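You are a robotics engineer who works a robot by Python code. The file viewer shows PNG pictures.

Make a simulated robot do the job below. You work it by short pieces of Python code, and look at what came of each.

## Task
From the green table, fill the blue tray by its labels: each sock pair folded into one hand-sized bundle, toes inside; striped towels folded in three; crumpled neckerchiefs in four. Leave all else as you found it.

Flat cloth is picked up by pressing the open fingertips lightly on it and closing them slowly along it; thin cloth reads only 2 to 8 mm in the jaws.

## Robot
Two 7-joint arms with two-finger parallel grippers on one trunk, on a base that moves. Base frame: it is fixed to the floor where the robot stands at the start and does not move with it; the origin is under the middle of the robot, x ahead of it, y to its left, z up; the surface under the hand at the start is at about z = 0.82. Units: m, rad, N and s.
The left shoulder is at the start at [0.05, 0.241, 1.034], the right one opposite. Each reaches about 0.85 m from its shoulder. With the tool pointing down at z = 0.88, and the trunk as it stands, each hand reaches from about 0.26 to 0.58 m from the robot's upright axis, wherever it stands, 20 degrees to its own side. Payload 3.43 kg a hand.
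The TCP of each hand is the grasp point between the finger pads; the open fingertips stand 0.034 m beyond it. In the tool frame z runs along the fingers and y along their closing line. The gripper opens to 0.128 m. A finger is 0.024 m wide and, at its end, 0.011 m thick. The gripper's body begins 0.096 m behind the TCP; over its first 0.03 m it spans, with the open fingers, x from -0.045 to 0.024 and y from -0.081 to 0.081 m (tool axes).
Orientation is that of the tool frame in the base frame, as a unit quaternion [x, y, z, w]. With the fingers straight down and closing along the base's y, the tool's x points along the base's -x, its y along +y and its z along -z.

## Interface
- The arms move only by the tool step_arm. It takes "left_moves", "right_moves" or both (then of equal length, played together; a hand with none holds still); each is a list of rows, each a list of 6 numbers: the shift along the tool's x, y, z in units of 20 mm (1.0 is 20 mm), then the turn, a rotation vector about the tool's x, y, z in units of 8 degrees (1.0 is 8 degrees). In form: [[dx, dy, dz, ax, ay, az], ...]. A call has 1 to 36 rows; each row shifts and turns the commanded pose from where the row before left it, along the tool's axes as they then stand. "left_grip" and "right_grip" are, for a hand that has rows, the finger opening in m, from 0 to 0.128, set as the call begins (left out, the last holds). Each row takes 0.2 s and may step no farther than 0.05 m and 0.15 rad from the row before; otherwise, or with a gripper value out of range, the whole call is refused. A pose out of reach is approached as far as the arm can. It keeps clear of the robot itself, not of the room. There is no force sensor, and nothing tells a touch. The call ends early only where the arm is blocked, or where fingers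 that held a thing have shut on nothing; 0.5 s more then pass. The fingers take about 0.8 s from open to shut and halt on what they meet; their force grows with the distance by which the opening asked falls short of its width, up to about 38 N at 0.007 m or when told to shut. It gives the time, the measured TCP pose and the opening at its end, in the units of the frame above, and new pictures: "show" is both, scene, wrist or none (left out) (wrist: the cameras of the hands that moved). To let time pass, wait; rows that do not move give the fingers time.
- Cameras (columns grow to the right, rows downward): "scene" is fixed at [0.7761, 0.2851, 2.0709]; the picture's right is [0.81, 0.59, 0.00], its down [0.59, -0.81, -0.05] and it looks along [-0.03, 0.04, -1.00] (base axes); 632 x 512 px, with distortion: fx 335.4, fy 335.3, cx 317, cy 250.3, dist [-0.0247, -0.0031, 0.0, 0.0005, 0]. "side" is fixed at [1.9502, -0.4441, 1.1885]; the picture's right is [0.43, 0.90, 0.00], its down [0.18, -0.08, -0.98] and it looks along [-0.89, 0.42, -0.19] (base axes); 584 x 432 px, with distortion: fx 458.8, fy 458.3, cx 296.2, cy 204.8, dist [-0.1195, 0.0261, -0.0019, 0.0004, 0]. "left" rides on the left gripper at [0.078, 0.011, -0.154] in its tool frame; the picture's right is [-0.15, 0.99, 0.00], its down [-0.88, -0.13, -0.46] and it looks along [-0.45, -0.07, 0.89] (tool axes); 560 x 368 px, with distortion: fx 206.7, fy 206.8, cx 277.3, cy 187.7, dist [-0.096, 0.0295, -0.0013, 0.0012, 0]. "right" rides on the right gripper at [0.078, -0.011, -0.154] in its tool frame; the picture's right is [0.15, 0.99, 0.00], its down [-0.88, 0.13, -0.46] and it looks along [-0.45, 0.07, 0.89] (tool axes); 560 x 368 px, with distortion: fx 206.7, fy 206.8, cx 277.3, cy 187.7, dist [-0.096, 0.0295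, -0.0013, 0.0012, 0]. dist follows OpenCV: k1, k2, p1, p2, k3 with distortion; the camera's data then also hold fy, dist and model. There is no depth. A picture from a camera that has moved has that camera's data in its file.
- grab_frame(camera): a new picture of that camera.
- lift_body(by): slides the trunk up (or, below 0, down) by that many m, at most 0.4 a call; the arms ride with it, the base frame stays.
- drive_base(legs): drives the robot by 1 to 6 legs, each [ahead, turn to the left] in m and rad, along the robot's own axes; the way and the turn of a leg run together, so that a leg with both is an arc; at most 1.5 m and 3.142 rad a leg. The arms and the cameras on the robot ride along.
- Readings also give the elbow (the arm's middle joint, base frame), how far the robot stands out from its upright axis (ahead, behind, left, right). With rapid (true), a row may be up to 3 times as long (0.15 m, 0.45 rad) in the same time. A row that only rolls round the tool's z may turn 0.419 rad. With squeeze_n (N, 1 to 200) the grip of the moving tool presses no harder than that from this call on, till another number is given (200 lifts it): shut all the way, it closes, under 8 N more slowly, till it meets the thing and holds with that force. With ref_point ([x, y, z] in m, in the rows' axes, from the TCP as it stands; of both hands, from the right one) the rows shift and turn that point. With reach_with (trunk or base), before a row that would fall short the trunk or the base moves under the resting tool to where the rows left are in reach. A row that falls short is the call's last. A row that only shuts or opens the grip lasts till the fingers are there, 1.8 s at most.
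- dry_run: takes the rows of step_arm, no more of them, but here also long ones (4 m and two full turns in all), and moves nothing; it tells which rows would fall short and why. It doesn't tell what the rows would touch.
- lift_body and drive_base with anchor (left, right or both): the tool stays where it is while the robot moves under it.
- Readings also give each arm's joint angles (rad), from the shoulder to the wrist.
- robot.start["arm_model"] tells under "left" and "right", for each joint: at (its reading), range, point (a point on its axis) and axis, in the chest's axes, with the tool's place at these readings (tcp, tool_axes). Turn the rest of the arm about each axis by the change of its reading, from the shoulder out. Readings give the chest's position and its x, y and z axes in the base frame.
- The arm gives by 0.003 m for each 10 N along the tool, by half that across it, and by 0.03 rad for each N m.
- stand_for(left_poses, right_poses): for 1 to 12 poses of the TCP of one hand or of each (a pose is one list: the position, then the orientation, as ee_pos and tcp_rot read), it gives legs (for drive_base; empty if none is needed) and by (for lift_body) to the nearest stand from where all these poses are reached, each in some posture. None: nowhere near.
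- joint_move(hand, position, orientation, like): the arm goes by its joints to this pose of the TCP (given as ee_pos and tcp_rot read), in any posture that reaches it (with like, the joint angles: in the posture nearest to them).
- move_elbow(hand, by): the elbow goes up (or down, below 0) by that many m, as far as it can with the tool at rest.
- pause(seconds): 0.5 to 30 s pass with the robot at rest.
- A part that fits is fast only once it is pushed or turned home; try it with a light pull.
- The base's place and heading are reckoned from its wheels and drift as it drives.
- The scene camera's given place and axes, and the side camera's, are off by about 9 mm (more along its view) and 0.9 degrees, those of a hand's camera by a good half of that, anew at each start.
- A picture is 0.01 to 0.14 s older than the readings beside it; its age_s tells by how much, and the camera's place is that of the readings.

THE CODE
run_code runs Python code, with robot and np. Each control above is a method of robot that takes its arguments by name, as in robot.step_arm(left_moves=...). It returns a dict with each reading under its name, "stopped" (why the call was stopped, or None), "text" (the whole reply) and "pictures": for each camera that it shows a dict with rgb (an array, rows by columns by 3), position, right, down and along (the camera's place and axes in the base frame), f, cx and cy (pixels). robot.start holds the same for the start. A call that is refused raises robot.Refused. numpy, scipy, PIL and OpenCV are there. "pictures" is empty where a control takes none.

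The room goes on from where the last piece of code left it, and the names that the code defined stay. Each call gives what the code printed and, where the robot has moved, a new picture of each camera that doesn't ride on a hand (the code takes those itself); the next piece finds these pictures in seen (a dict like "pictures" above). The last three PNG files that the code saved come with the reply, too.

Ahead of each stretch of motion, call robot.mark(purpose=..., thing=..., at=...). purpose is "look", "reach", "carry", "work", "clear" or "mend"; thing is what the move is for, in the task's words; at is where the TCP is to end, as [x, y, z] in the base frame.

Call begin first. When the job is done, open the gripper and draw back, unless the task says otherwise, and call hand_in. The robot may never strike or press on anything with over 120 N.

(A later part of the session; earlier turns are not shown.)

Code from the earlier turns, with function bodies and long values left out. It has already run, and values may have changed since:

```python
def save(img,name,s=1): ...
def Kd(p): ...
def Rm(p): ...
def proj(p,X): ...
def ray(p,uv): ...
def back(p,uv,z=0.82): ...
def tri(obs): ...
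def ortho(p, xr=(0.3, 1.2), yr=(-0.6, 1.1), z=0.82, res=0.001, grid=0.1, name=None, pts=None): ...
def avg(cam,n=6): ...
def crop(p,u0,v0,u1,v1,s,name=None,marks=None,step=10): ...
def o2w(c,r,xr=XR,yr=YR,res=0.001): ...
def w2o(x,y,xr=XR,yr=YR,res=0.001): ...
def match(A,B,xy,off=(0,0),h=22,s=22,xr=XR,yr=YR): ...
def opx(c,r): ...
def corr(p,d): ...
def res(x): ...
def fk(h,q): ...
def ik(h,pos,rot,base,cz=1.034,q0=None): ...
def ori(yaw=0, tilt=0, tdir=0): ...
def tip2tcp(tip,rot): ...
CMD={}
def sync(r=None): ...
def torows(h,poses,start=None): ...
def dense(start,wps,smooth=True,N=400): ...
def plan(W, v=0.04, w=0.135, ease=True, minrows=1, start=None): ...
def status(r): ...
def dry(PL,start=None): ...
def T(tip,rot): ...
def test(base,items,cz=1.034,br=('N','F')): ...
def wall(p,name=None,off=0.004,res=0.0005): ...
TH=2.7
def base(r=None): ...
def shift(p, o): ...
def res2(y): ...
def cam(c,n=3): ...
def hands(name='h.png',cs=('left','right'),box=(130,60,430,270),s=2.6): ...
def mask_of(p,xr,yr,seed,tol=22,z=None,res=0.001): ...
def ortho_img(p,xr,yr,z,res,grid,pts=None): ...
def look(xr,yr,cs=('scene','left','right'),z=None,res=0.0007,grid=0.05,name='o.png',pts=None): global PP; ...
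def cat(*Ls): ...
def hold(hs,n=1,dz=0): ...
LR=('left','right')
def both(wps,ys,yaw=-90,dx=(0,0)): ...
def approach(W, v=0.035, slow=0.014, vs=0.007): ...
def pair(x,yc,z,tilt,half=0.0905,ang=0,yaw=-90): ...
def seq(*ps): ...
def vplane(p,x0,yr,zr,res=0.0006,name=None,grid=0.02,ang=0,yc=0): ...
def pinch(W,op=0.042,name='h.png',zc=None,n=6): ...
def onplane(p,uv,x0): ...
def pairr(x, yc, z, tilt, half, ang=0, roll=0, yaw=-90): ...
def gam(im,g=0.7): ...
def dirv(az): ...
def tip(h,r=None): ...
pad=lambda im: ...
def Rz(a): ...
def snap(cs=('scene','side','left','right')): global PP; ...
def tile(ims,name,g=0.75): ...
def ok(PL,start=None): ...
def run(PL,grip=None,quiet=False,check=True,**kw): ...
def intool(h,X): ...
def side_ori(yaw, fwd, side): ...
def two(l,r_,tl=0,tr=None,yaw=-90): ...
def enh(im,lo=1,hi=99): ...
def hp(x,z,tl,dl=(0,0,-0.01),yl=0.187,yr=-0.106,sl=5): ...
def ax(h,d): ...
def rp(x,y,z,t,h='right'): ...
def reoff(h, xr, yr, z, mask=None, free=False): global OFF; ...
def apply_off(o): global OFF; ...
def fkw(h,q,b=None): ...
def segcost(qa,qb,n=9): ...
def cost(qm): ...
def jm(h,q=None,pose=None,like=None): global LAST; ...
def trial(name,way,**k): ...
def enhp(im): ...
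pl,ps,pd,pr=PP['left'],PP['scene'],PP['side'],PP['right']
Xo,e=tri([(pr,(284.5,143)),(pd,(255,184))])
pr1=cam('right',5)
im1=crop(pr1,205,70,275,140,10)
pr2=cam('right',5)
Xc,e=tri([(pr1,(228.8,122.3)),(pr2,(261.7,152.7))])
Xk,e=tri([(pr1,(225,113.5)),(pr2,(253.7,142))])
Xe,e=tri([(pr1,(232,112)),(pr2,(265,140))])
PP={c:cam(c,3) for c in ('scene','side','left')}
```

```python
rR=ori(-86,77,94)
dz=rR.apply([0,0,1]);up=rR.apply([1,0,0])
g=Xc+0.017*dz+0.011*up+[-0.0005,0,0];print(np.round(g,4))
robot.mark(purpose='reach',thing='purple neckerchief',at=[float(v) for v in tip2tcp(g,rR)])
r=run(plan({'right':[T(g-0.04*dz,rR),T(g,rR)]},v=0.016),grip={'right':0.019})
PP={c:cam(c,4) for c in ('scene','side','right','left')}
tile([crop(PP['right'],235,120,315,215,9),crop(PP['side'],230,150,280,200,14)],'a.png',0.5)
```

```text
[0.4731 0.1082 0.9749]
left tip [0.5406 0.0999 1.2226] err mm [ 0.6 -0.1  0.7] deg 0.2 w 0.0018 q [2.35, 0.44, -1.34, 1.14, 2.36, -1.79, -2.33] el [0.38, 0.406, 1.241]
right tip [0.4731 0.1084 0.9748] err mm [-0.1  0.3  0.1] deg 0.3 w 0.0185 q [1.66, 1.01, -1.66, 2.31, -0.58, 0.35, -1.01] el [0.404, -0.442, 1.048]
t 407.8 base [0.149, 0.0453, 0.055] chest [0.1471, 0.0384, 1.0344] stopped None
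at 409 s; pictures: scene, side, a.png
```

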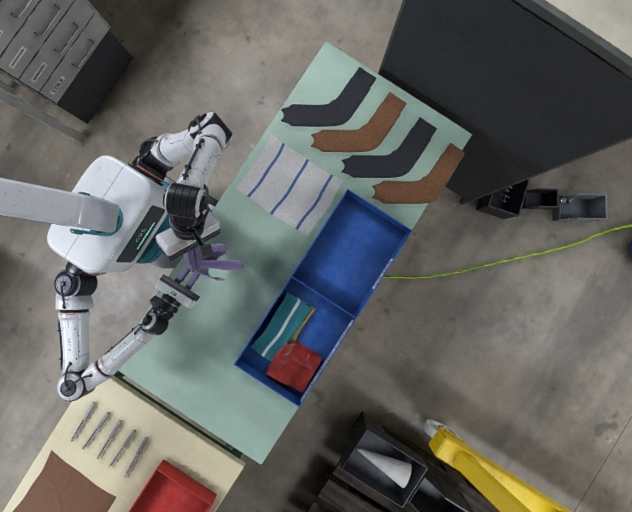

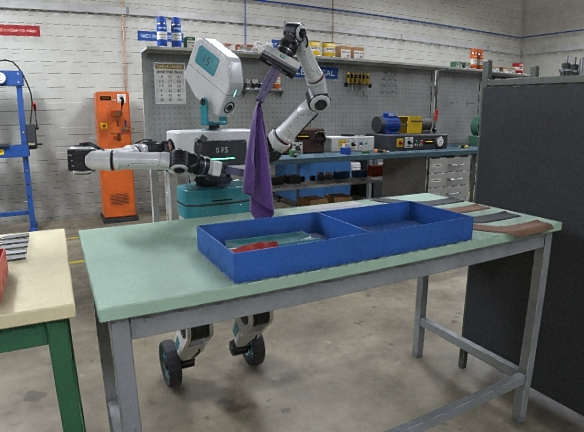

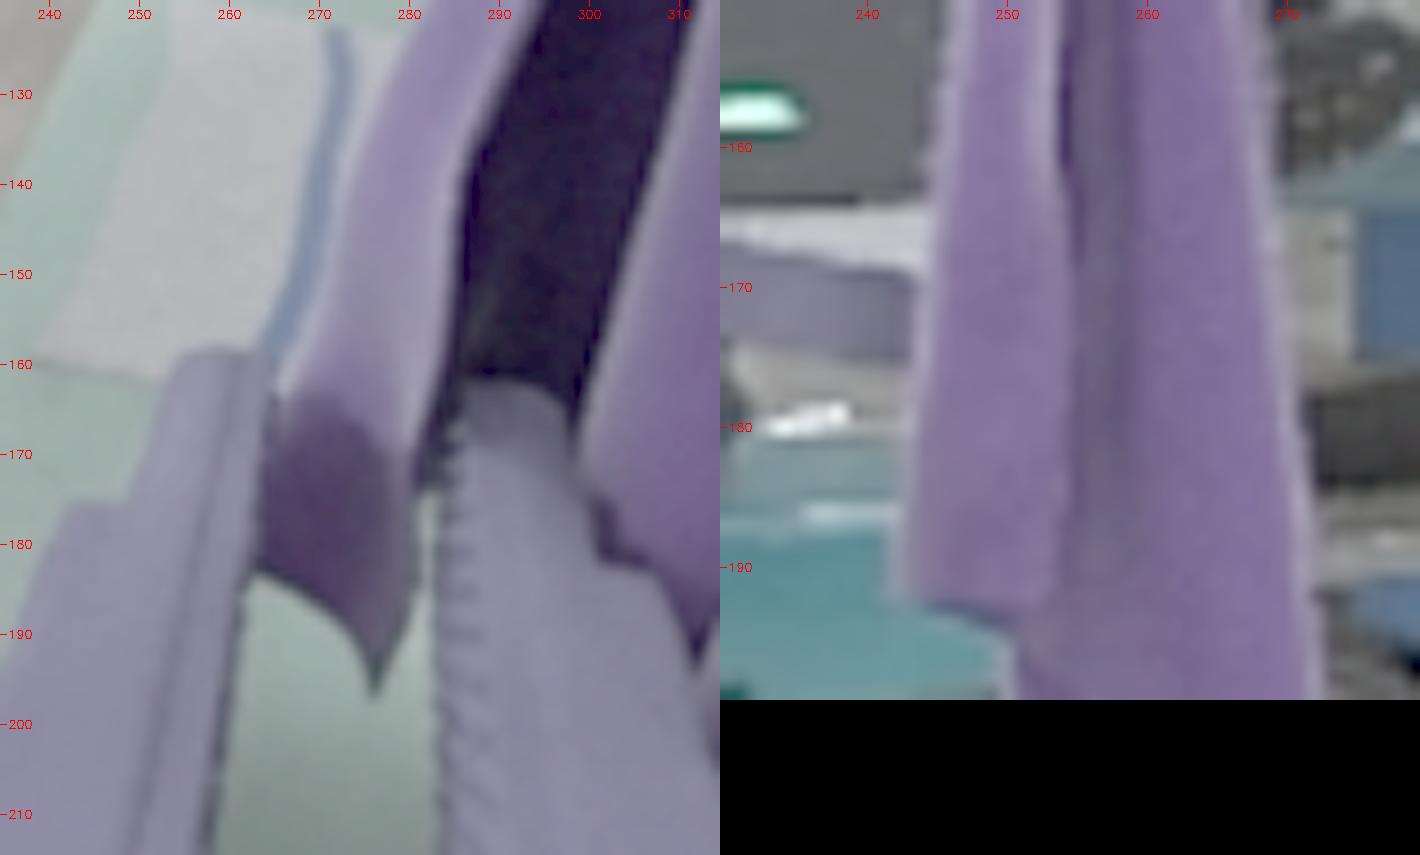

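```python
r=run(hold(['right'],2),grip={'right':0},squeeze_n=30)
assert r['right_width']>0.0005
robot.mark(purpose='work',thing='purple neckerchief',at=[0.55,-0.10,1.2])
W={'left':[T((0.545,0.125,1.21),ori(-160,26,-60)),T((0.55,0.155,1.19),ori(-122,19,-30)),T((0.55,0.183,1.17),ori(-90,15,0))],
   'right':[T((0.48,0.035,1.0),ori(-88,62,92)),T((0.515,-0.05,1.075),ori(-89,36,72)),T((0.55,-0.102,1.17),ori(-90,15,0))]}
PL=plan(W,v=0.032,w=0.13)
print(len(PL['left']),[round(float(np.linalg.norm((a[0]+a[1].apply([0,0,.034]))-(b[0]+b[1].apply([0,0,.034])))),3) for a,b in zip(PL['left'],PL['right'])])
r=run(PL)
```

```text
left tip [0.5407 0.0999 1.2226] err mm [ 0.7 -0.1  0.7] deg 0.2 w 0.0018 q [2.35, 0.44, -1.34, 1.14, 2.36, -1.79, -2.33] el [0.38, 0.406, 1.241]
right tip [0.4728 0.1082 0.9751] err mm [-0.4  0.1  0.3] deg 0.2 w 0.0018 q [1.66, 1.01, -1.66, 2.31, -0.58, 0.35, -1.01] el [0.404, -0.442, 1.048]
t 410.3 base [0.149, 0.0453, 0.055] chest [0.1471, 0.0384, 1.0344] stopped None
16 [0.255, 0.251, 0.246, 0.242, 0.238, 0.236, 0.234, 0.233, 0.233, 0.235, 0.239, 0.246, 0.255, 0.266, 0.278, 0.285]
left tip [0.5513 0.1827 1.1707] err mm [ 1.2 -0.4  0.7] deg 0.3 w 0.0018 q [2.67, 0.4, -1.83, 1.33, 2.3, -1.83, -0.69] el [0.317, 0.392, 1.293]
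right tip [ 0.5494 -0.1024  1.1701] err mm [-0.6 -0.4  0.1] deg 0.1 w 0.0018 q [2.65, 0.52, -1.74, 1.42, -0.91, 1.92, -0.57] el [0.352, -0.328, 1.279]
t 414.1 base [0.149, 0.0452, 0.055] chest [0.147, 0.0382, 1.0346] stopped None
at 414 s; pictures: scene, side
```

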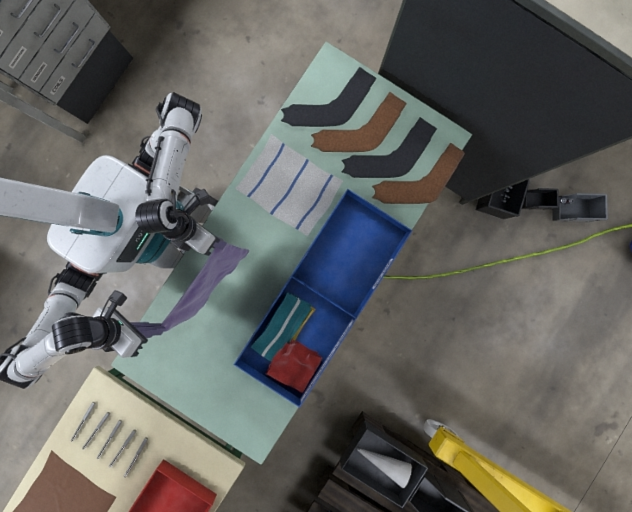

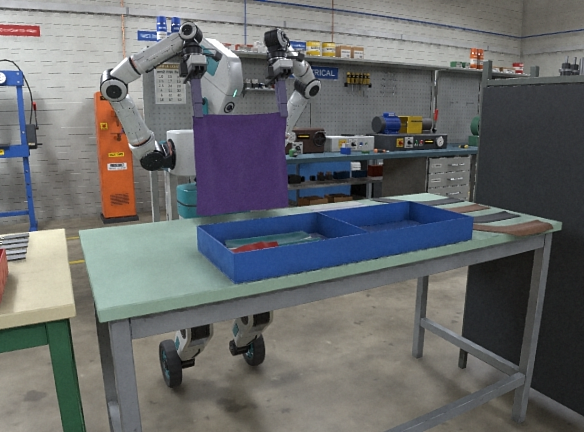

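```python
PP={c:cam(c,3) for c in ('scene','side','right','left')}
pl,ps,pd,pr=PP['left'],PP['scene'],PP['side'],PP['right']
im=vplane(pd,0.55,(-0.17,0.23),(0.84,1.21),res=0.0005)
tile([im,crop(ps,140,220,270,350,5.5)],'a.png',0.6)
hands('b.png')
```

```text
at 416 s; pictures: a.png, b.png
```

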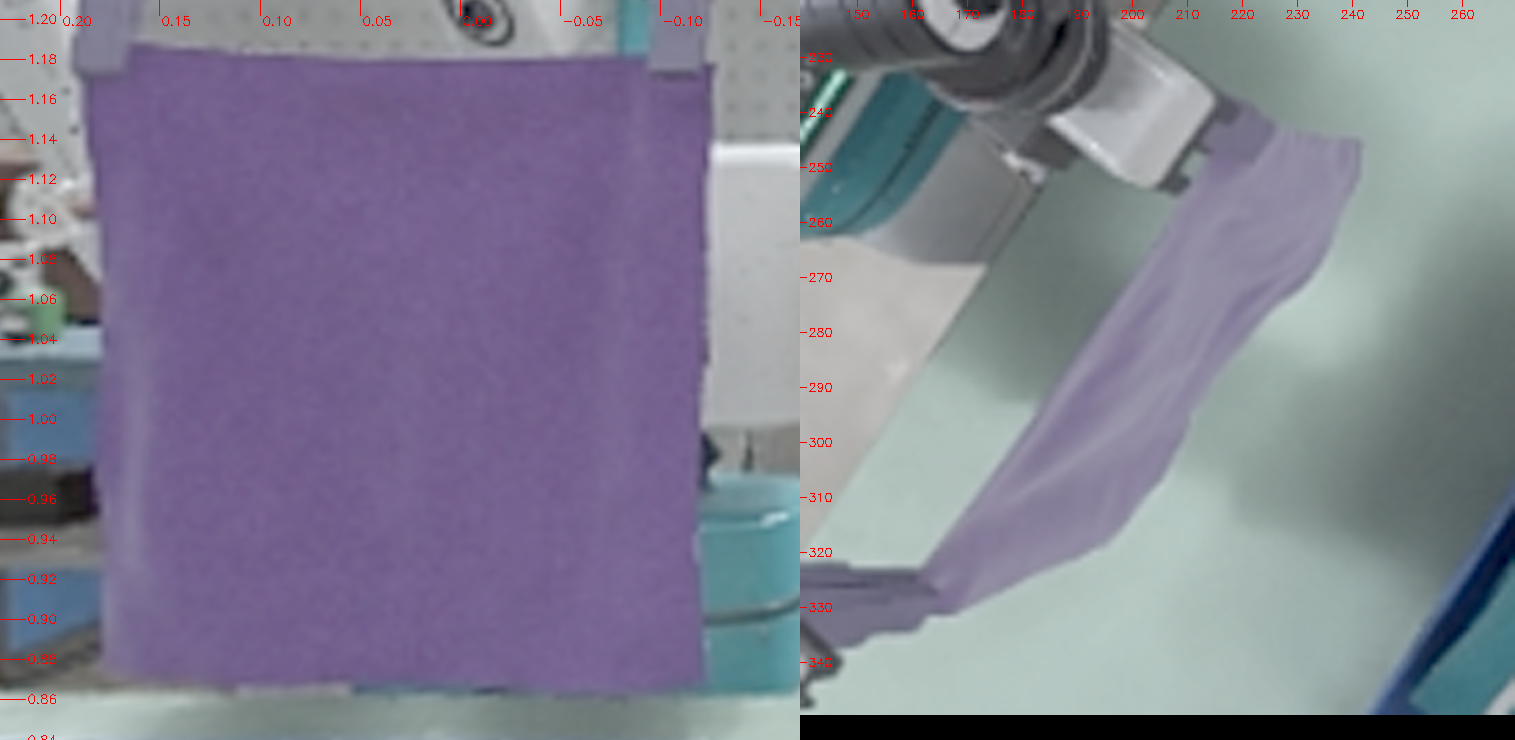

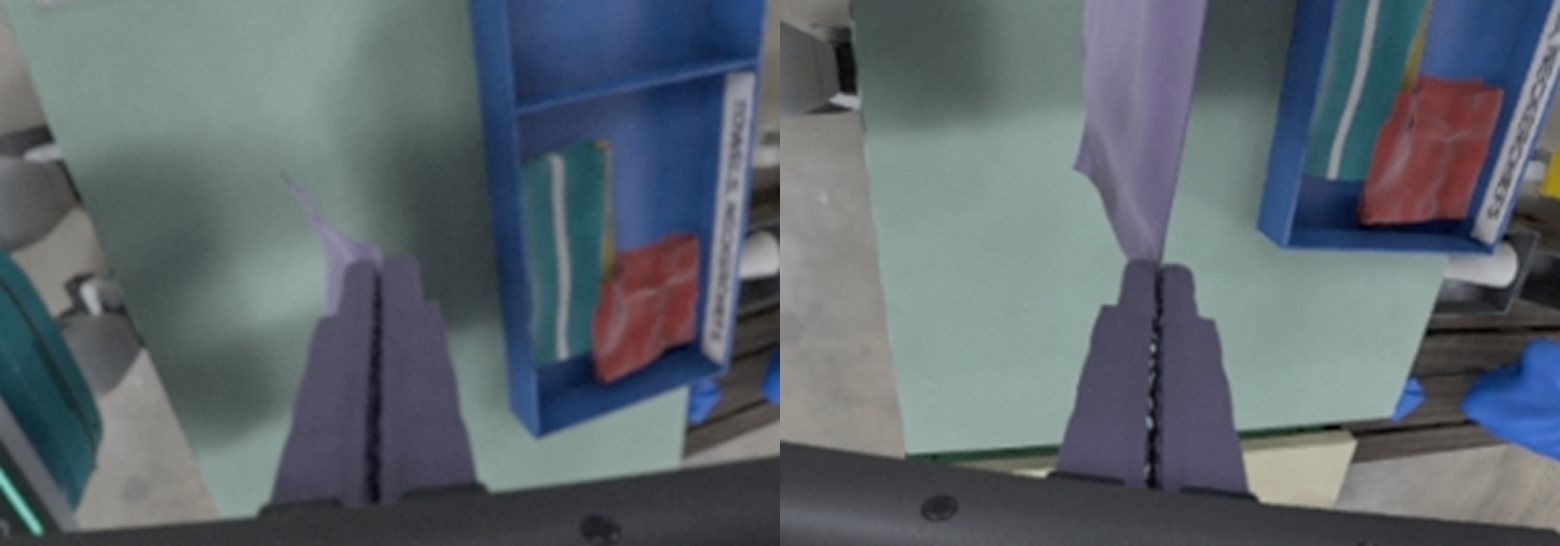

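```python
def hp2(x,z,tl,dl=(0,0,-0.006),yl=0.184,yr=-0.103): return hp(x,z,tl,dl,yl,yr,0)
robot.mark(purpose='work',thing='purple neckerchief',at=[0.65,-0.103,0.97])
W=seq(hp2(0.54,1.142,16),hp2(0.567,1.114,18),hp2(0.635,1.046,20),hp2(0.69,0.988,22),hp2(0.693,0.972,23),hp2(0.665,0.947,26,dl=(0.003,0,-0.004)))
r=run(plan(W,v=0.022))
o=reoff('left',(0.78,0.90),(0.02,0.19),0.84,free=False)
look((0.45,0.78),(-0.17,0.25),res=0.0008,z=0.82)
```

```text
left tip [0.6678 0.1836 0.9434] err mm [-0.1 -0.3  0.4] deg 0.3 w 0.0018 q [2.37, 0.51, -2.08, 1.81, 1.82, -1.17, -0.45] el [0.378, 0.427, 1.2289]
right tip [ 0.6642 -0.1026  0.9469] err mm [-0.7  0.3 -0.1] deg 0.3 w 0.0018 q [2.34, 0.68, -1.99, 1.92, -1.41, 1.31, -0.35] el [0.407, -0.369, 1.204]
t 419.4 base [0.149, 0.0453, 0.055] chest [0.147, 0.0384, 1.0342] stopped None
drift [ 0.     0.    -0.017] cost 0.34 was 0.394
at 420 s; pictures: scene, side, o.png
```

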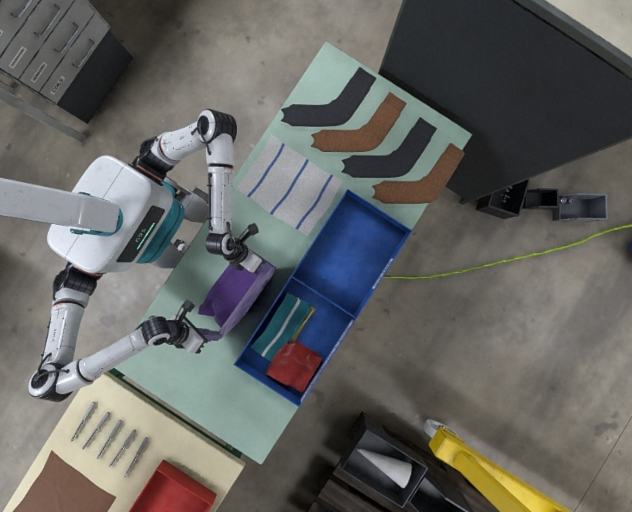

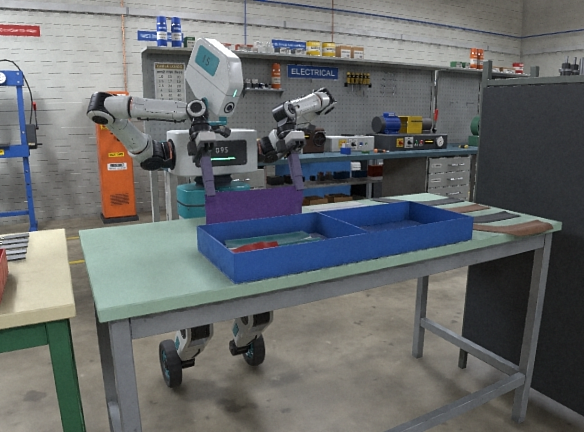

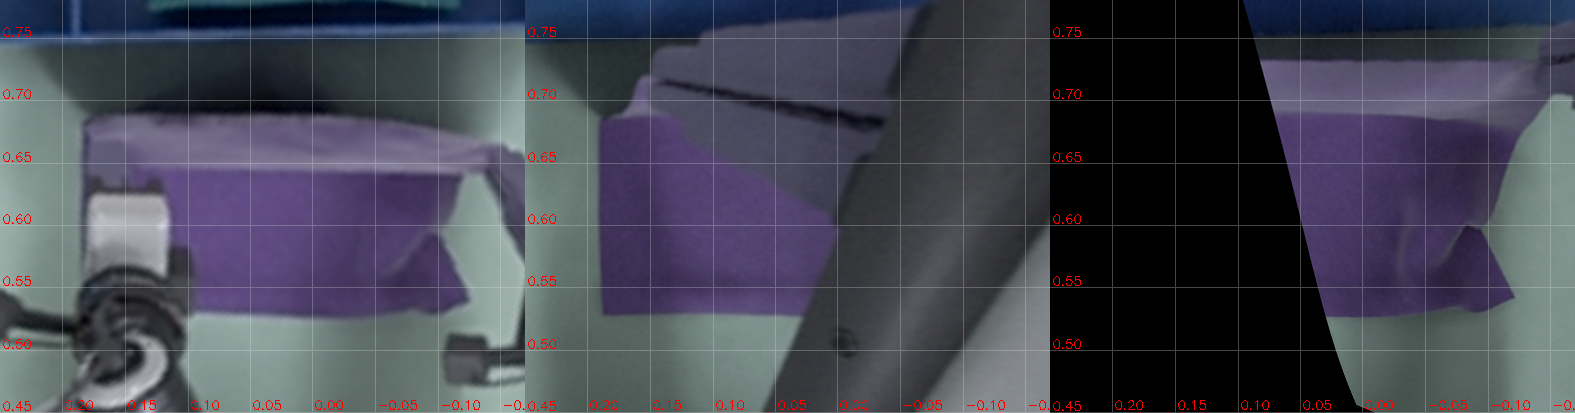

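```python
apply_off(np.array([0,0,-0.015]))
robot.mark(purpose='mend',thing='purple neckerchief',at=[0.485,-0.103,1.17])
W=seq(hp2(0.67,1.0,23),hp2(0.60,1.085,19),hp2(0.535,1.135,15),hp2(0.485,1.14,12))
r=run(plan(W,v=0.024))
```

```text
OFF [-0.0035  0.0021  0.0052]
left tip [0.485  0.1839 1.1343] err mm [-0.  -0.1  0.2] deg 0.1 w 0.0018 q [2.74, 0.53, -1.81, 1.62, 2.4, -1.79, -0.53] el [0.291, 0.427, 1.287]
right tip [ 0.484  -0.1031  1.1398] err mm [-0.9 -0.1 -0.2] deg 0.3 w 0.0018 q [2.72, 0.61, -1.73, 1.66, -0.77, 1.89, -0.4] el [0.331, -0.356, 1.274]
t 423.0 base [0.149, 0.0453, 0.055] chest [0.147, 0.0383, 1.0341] stopped None
at 423 s; pictures: scene, side
```

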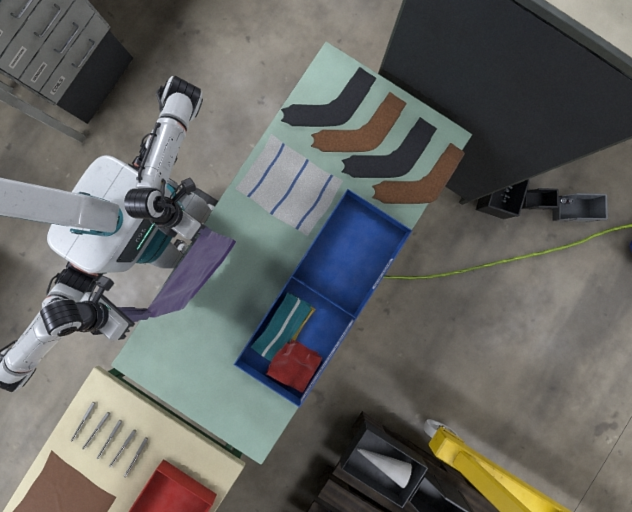

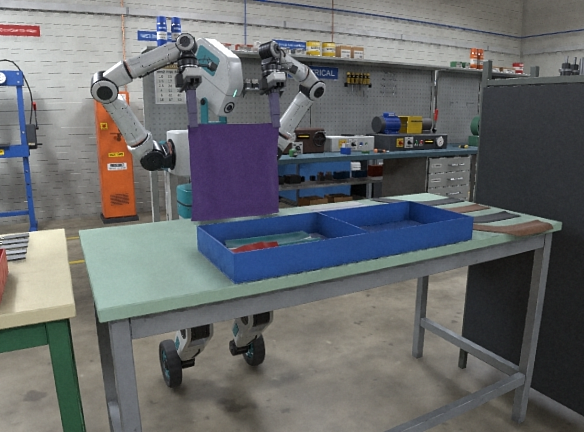

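```python
PP={c:cam(c,2) for c in ('scene','side','right')}
pr=PP['right'];ps=PP['scene'];pd=PP['side']
im=vplane(pd,0.485,(-0.17,0.23),(0.81,1.18),res=0.0005)
tile([im,crop(pr,200,40,320,190,5)],'a.png',0.6)
```

```text
at 426 s; pictures: a.png
```

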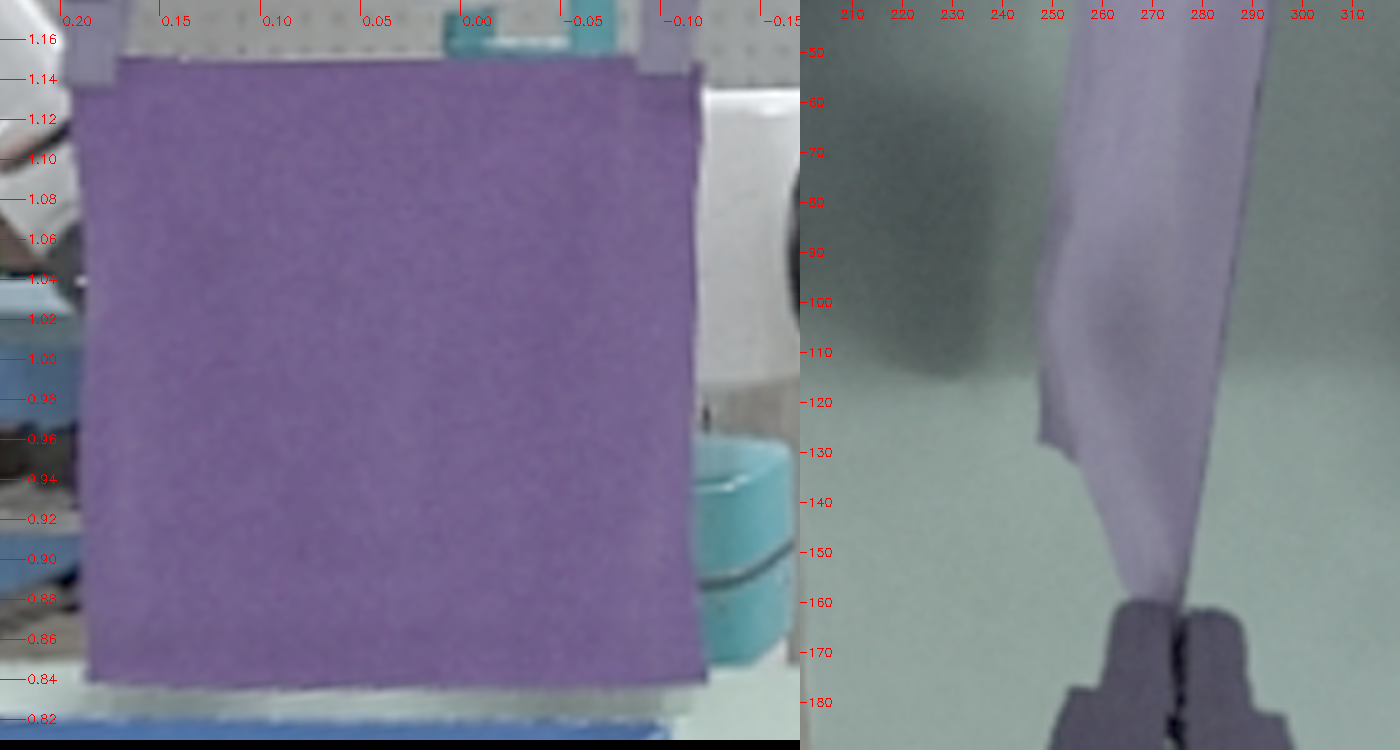

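```python
robot.mark(purpose='work',thing='purple neckerchief',at=[0.65,-0.103,0.97])
W=seq(hp2(0.502,1.124,13),hp2(0.537,1.112,15),hp2(0.578,1.091,17),hp2(0.637,1.041,20),hp2(0.692,0.986,22),hp2(0.696,0.972,23),hp2(0.668,0.947,26,dl=(0.003,0,-0.004)))
r=run(plan(W,v=0.02))
look((0.45,0.78),(-0.17,0.25),res=0.0008,z=0.82)
```

```text
left tip [0.6711 0.184  0.9433] err mm [0.2 0.1 0.3] deg 0.4 w 0.0018 q [2.37, 0.5, -2.08, 1.8, 1.83, -1.16, -0.45] el [0.379, 0.426, 1.229]
right tip [ 0.6672 -0.103   0.9468] err mm [-0.8  0.  -0.2] deg 0.1 w 0.0018 q [2.33, 0.68, -1.98, 1.91, -1.42, 1.31, -0.36] el [0.409, -0.369, 1.202]
t 430.1 base [0.149, 0.0453, 0.055] chest [0.1471, 0.0384, 1.034] stopped None
at 431 s; pictures: scene, side, o.png
```

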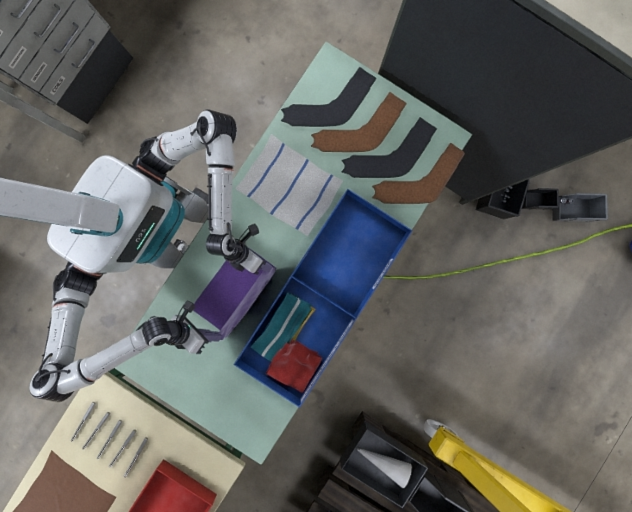

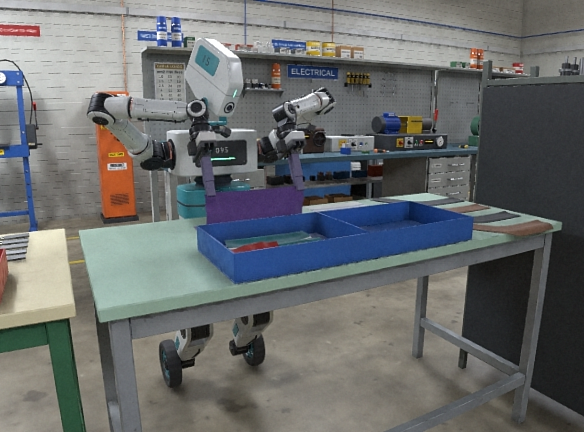

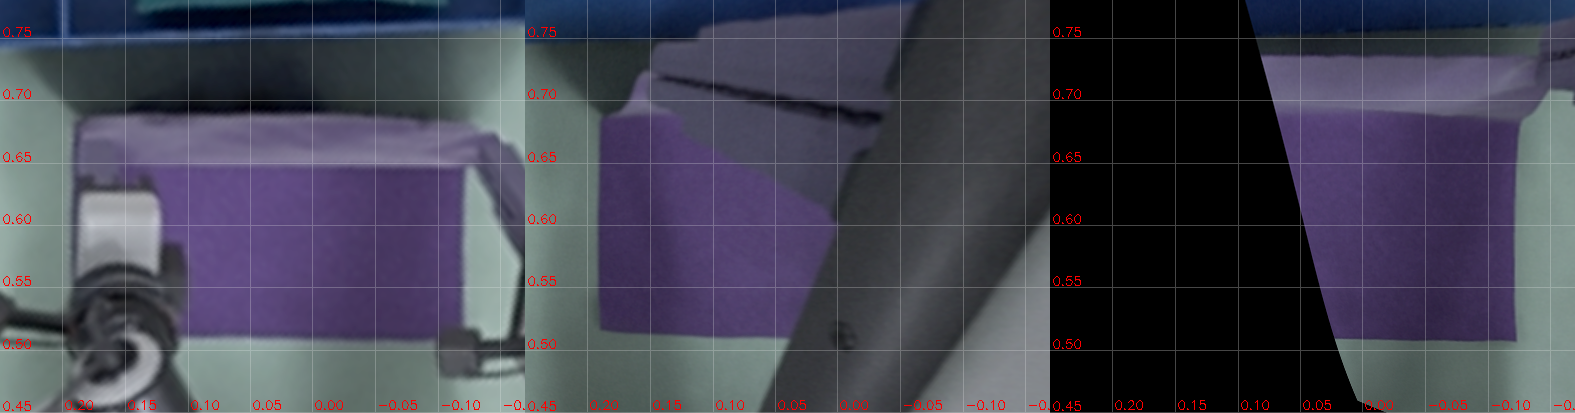

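```python
robot.mark(purpose='work',thing='purple neckerchief',at=[0.505,-0.106,0.868])
W=seq(hp2(0.60,0.912,24,dl=(0.009,0,-0.003),yl=0.183,yr=-0.104),hp2(0.543,0.864,22,dl=(0.014,0,-0.001),yl=0.182,yr=-0.105),hp2(0.518,0.836,22,dl=(0.016,0,0.001),yl=0.1815,yr=-0.1055))
r=run(plan(W,v=0.02))
look((0.45,0.74),(-0.16,0.23),res=0.00075,z=0.822)
```

```text
left tip [0.534  0.1806 0.8371] err mm [-0.1 -0.7  0.1] deg 0.3 w 0.0018 q [2.4, 0.55, -2.19, 2.35, 1.6, -1.02, 0.05] el [0.369, 0.44, 1.228]
right tip [ 0.5166 -0.1052  0.8352] err mm [-1.3  0.2 -0.7] deg 0.4 w 0.0018 q [2.31, 0.75, -2.08, 2.49, -1.6, 1.23, 0.16] el [0.403, -0.388, 1.189]
t 433.5 base [0.149, 0.0452, 0.055] chest [0.1471, 0.0384, 1.0345] stopped None
at 433 s; pictures: scene, side, o.png
```

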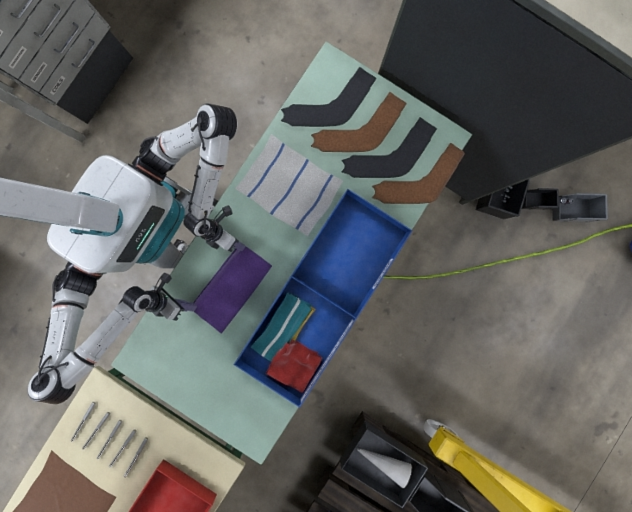

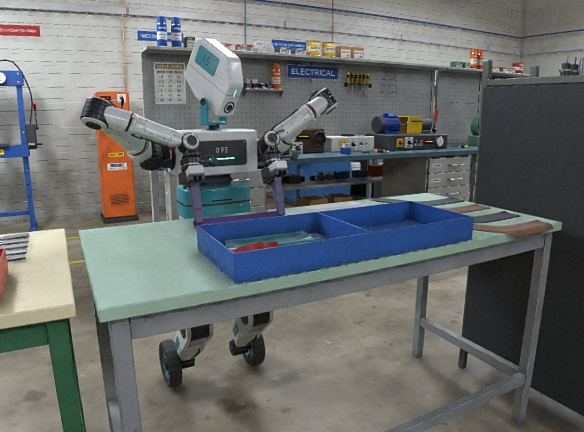

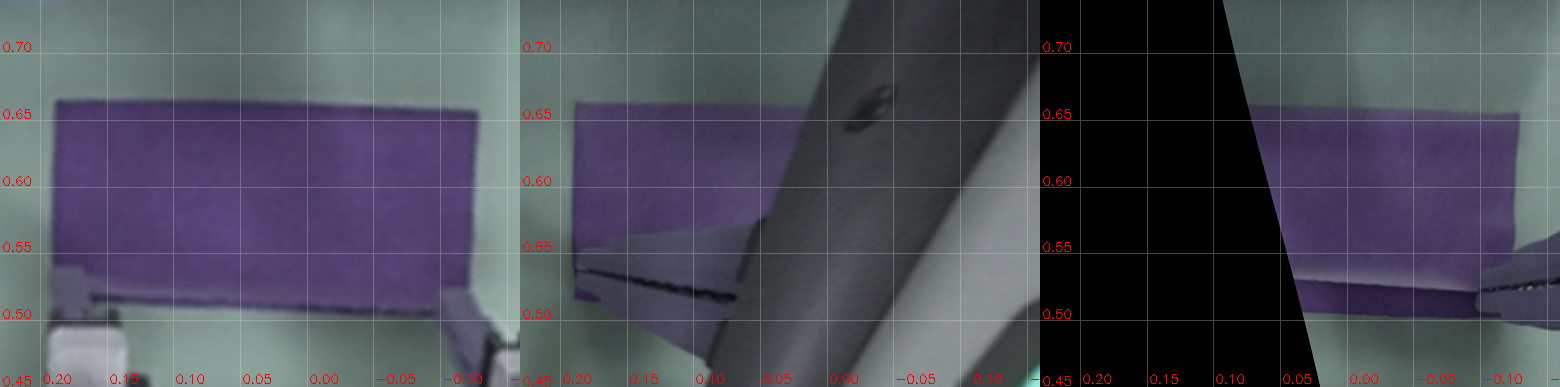

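```python
robot.mark(purpose='clear',thing='purple neckerchief',at=[0.585,0.033,0.93])
r=run(hold(LR,1),grip={'left':0.014,'right':0.014},squeeze_n=200,quiet=True)
r=run(plan({h:[ax(h,-0.028)] for h in LR},v=0.014),quiet=True)
W={'left':[T((0.53,0.22,0.90),ori(-90,16)),T((0.55,0.30,0.96),ori(-90,10,-60))],
   'right':[T((0.54,-0.06,0.89),ori(-60,13)),T((0.585,0.033,0.89),ori(-2,0))]}
r=run(plan(W,v=0.04,w=0.14),grip={'right':0.09})
look((0.45,0.74),(-0.16,0.23),res=0.00075,z=0.823)
```

```text
left tip [0.5504 0.2993 0.9602] err mm [ 0.5 -0.6  0.2] deg 0.2 w 0.0138 q [2.5, 0.95, -2.11, 1.86, 2.17, -1.51, -0.83] el [0.297, 0.5299, 1.184]
right tip [0.584  0.0327 0.8901] err mm [-0.8 -0.3  0.1] deg 0.4 w 0.0902 q [2.02, 0.28, -1.74, 1.57, -1.14, 1.54, -1.81] el [0.488, -0.251, 1.163]
t 438.5 base [0.149, 0.0452, 0.055] chest [0.147, 0.0382, 1.0343] stopped None
at 438 s; pictures: scene, side, o.png
```

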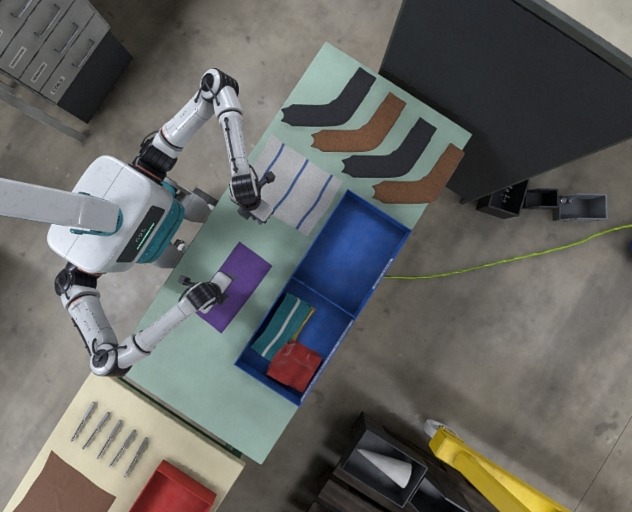

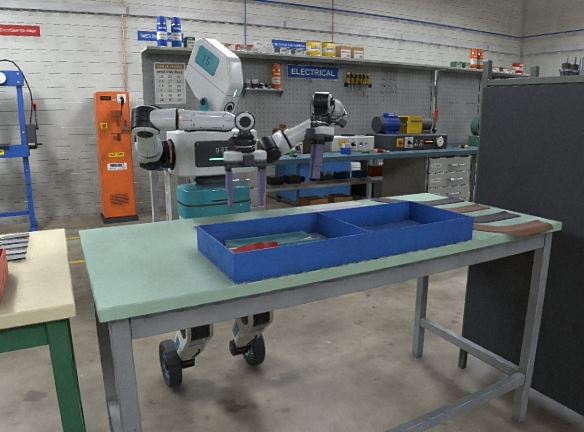

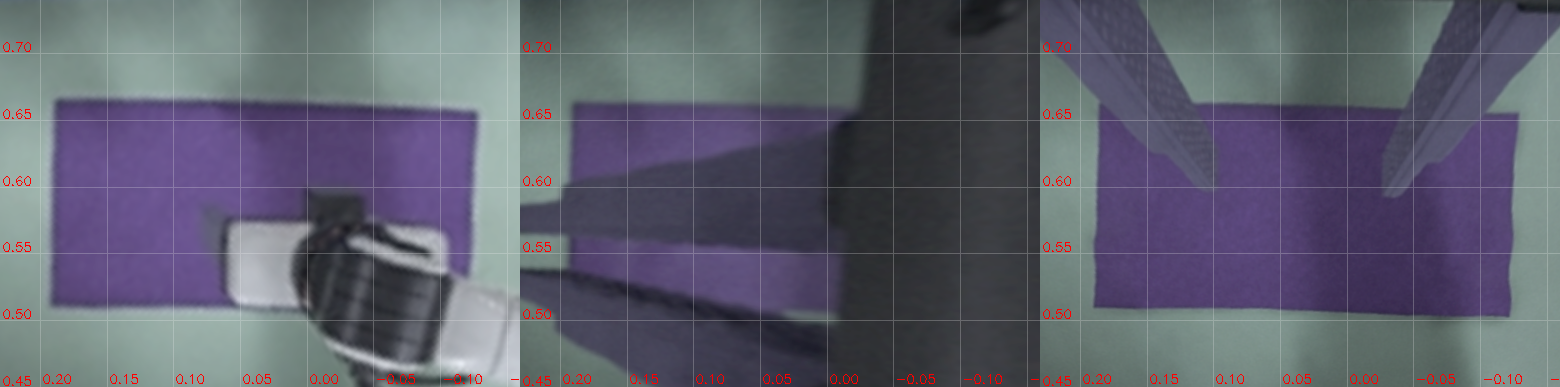

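```python
robot.mark(purpose='reach',thing='purple neckerchief',at=[0.582,0.032,0.853])
r=run(approach({'right':[T((0.581,0.032,0.8182),ori(-1.5))]},v=0.03))
z=tip('right')[2];print(z)
if 0.8200<z<0.8226:
    r=run(hold(['right'],8),grip={'right':0},squeeze_n=30)
look((0.45,0.74),(-0.16,0.23),res=0.00075,z=0.823)
tile([crop(cam('right',4),190,80,370,230,5),crop(cam('left',4),200,150,360,270,4)],'a.png',0.55)
```

```text
left tip [0.55   0.2994 0.9603] err mm [-0.  -0.5  0.3] deg 0.1 w 0.0138 q [2.5, 0.95, -2.11, 1.86, 2.17, -1.51, -0.82] el [0.296, 0.53, 1.184]
right tip [0.5806 0.0321 0.8214] err mm [-0.5  0.1  3.2] deg 0.2 w 0.0902 q [1.93, 0.28, -1.83, 1.66, -1.23, 1.4, -1.76] el [0.498, -0.253, 1.137]
t 439.8 base [0.149, 0.0452, 0.055] chest [0.1466, 0.0383, 1.0343] stopped None
0.8214000679866067
left tip [0.5501 0.2995 0.9601] err mm [ 0.1 -0.4  0.1] deg 0.1 w 0.0138 q [2.5, 0.95, -2.11, 1.86, 2.17, -1.51, -0.82] el [0.296, 0.53, 1.184]
right tip [0.5805 0.0327 0.8215] err mm [-0.7  0.7  3.3] deg 0.5 w 0.0025 q [1.94, 0.28, -1.83, 1.66, -1.24, 1.39, -1.75] el [0.498, -0.253, 1.137]
t 444.2 base [0.149, 0.0453, 0.055] chest [0.1468, 0.0384, 1.0341] stopped None
at 444 s; pictures: scene, side, o.png, a.png
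```

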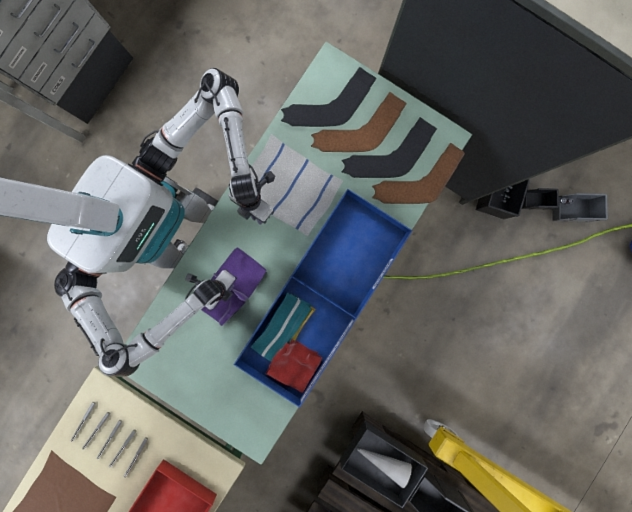

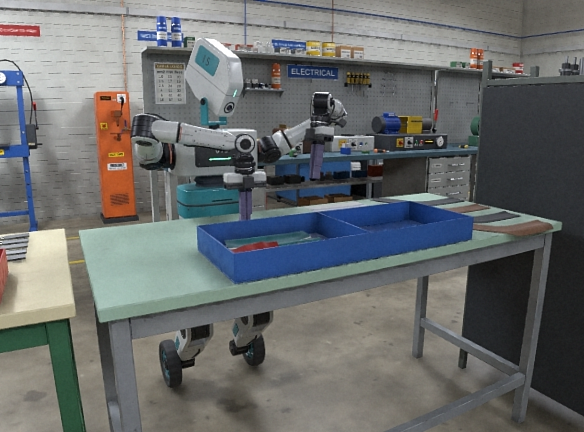

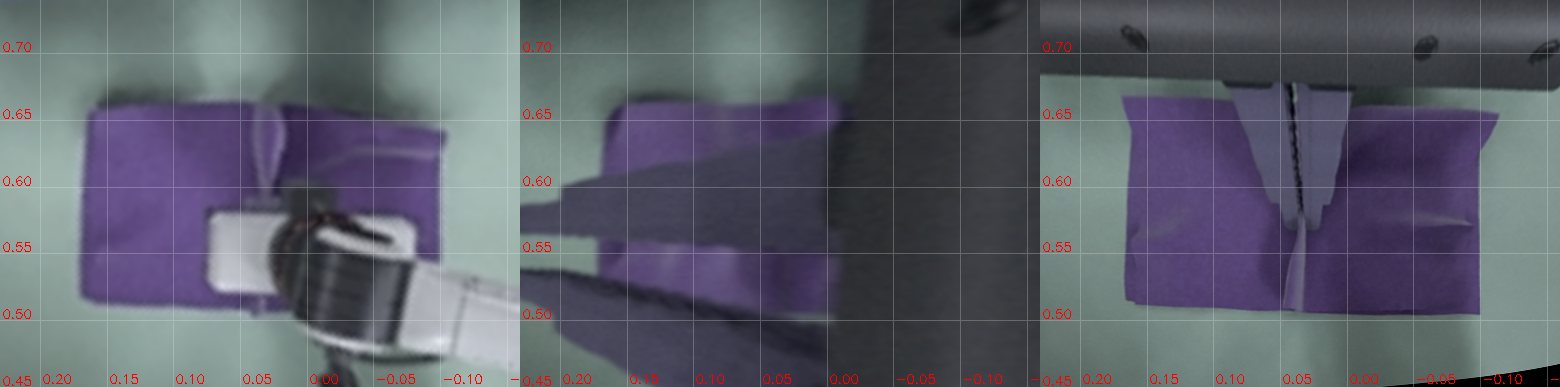

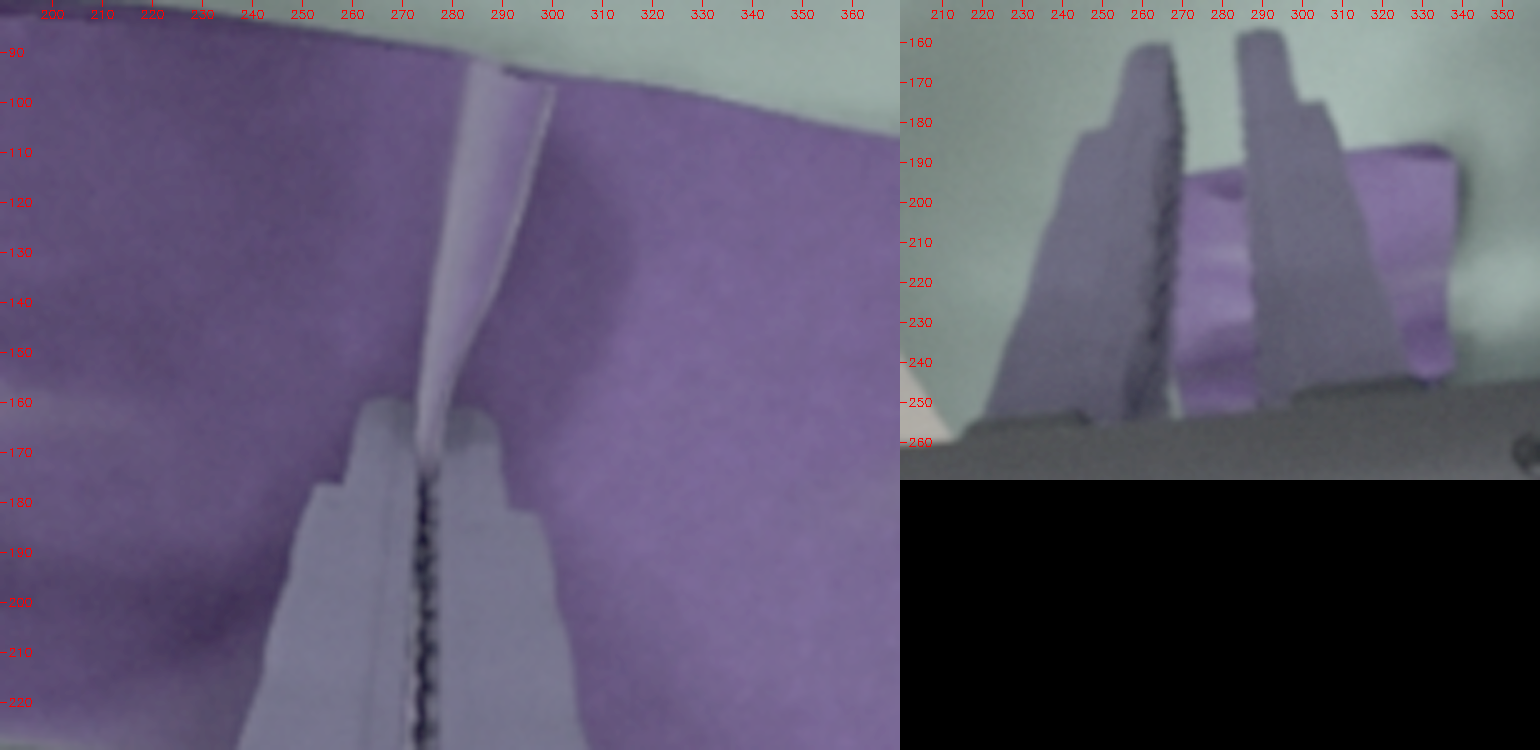

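```python
robot.mark(purpose='work',thing='purple neckerchief',at=[0.63,0.06,1.07])
W={'right':[T((0.581,0.032,0.88),ori(-1.5)),T((0.583,0.033,0.96),ori(-4,1)),T((0.605,0.045,1.02),ori(-40,4)),T((0.635,0.06,1.035),ori(-90+TH,7,TH))]}
r=run(plan(W,v=0.022,w=0.12))
PP={c:cam(c,2) for c in ('side','right')}
tile([crop(PP['right'],190,70,370,230,4.5),crop(PP['side'],205,140,295,230,8)],'a.png',0.55)
```

```text
left tip [0.5503 0.2994 0.96  ] err mm [ 0.3 -0.5  0. ] deg 0.1 w 0.0138 q [2.5, 0.95, -2.11, 1.86, 2.17, -1.51, -0.82] el [0.297, 0.53, 1.184]
right tip [0.634  0.0597 1.0351] err mm [-1.1 -0.3  0.1] deg 0.1 w 0.0025 q [2.33, 0.06, -1.87, 1.1, -0.9, 1.66, -0.59] el [0.439, -0.188, 1.243]
t 448.7 base [0.149, 0.0453, 0.055] chest [0.147, 0.0383, 1.0337] stopped None
at 449 s; pictures: scene, side, a.png
```

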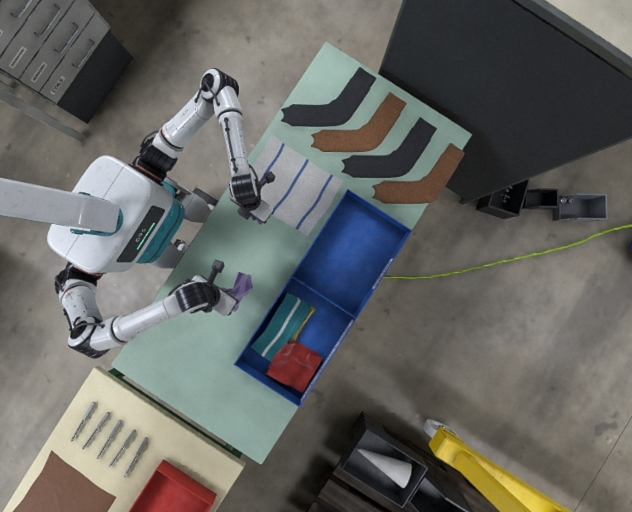

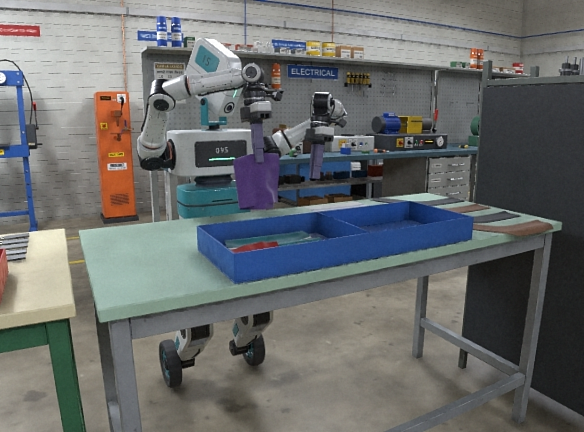

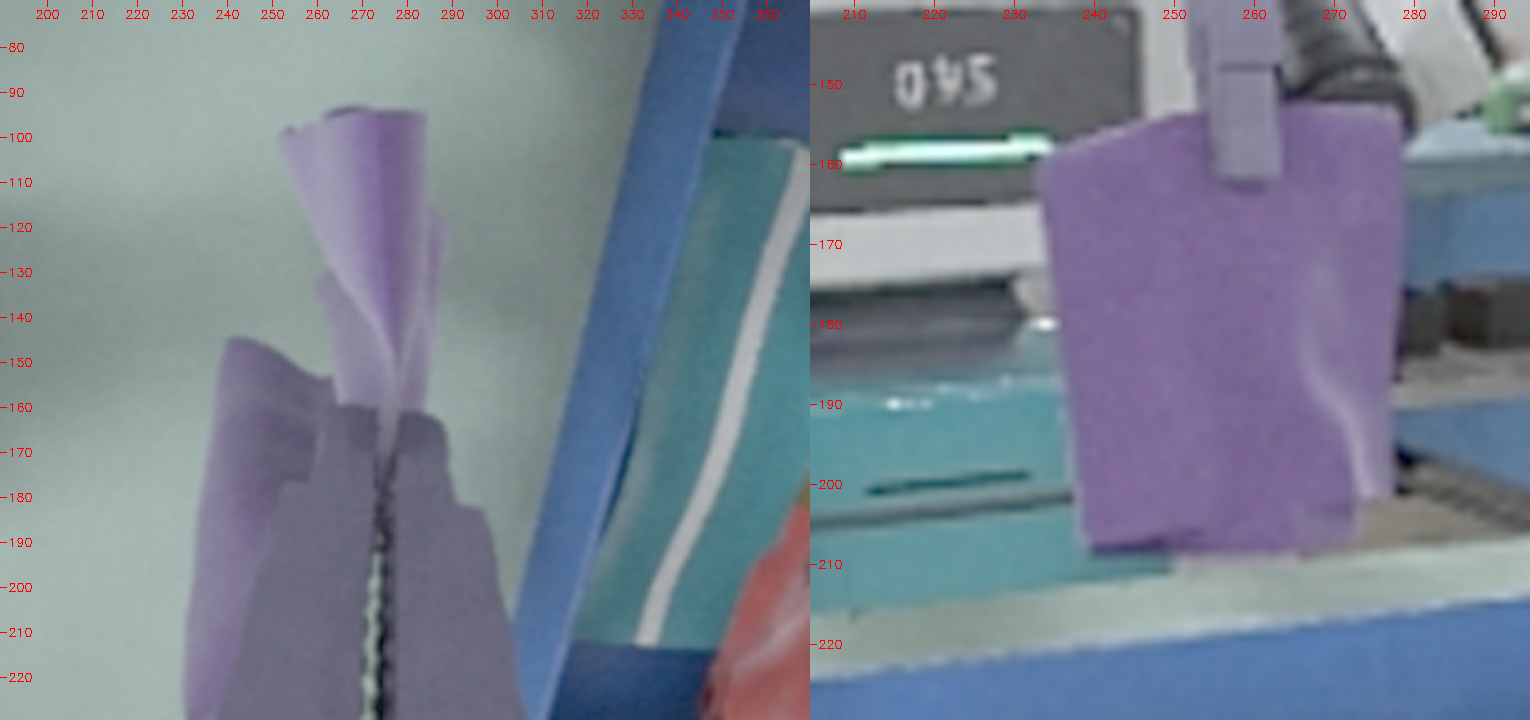

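```python
robot.mark(purpose='carry',thing='purple neckerchief',at=[float(v) for v in CMD['right'][0]])
r=robot.drive_base(legs=[[0,0.95]],anchor='right');LAST=r
sync();status(r)
YR2=0.10
for p in (rp(0.845,YR2,0.99,2),rp(0.995,YR2+0.005,0.84,14)):
    q,e=ik('right',*p['right'],base(),q0=LAST['right_joint angles']);print(np.round(q,2),round(e,4))
```

```text
left tip [0.2474 0.5082 0.9601] err mm [0. 0. 0.] deg 0.0 w 0.0138 q [2.48, 0.95, -2.09, 1.86, 2.16, -1.52, -0.82] el [-0.094, 0.493, 1.183]
right tip [0.6342 0.0654 1.0348] err mm [0. 0. 0.] deg 0.0 w 0.0025 q [2.82, 1.06, -2.17, 1.88, -1.01, 1.91, -0.07] el [0.597, -0.215, 1.189]
t 456.9 base [0.146, 0.0373, 0.838] chest [0.1471, 0.0384, 1.0349] stopped None
[ 2.35  0.83 -2.25  0.97 -1.15  1.78 -0.77] 0.0002
[ 1.86  0.69 -2.25  0.44 -1.15  1.35 -1.09] 0.0007
at 457 s; pictures: scene, side
```

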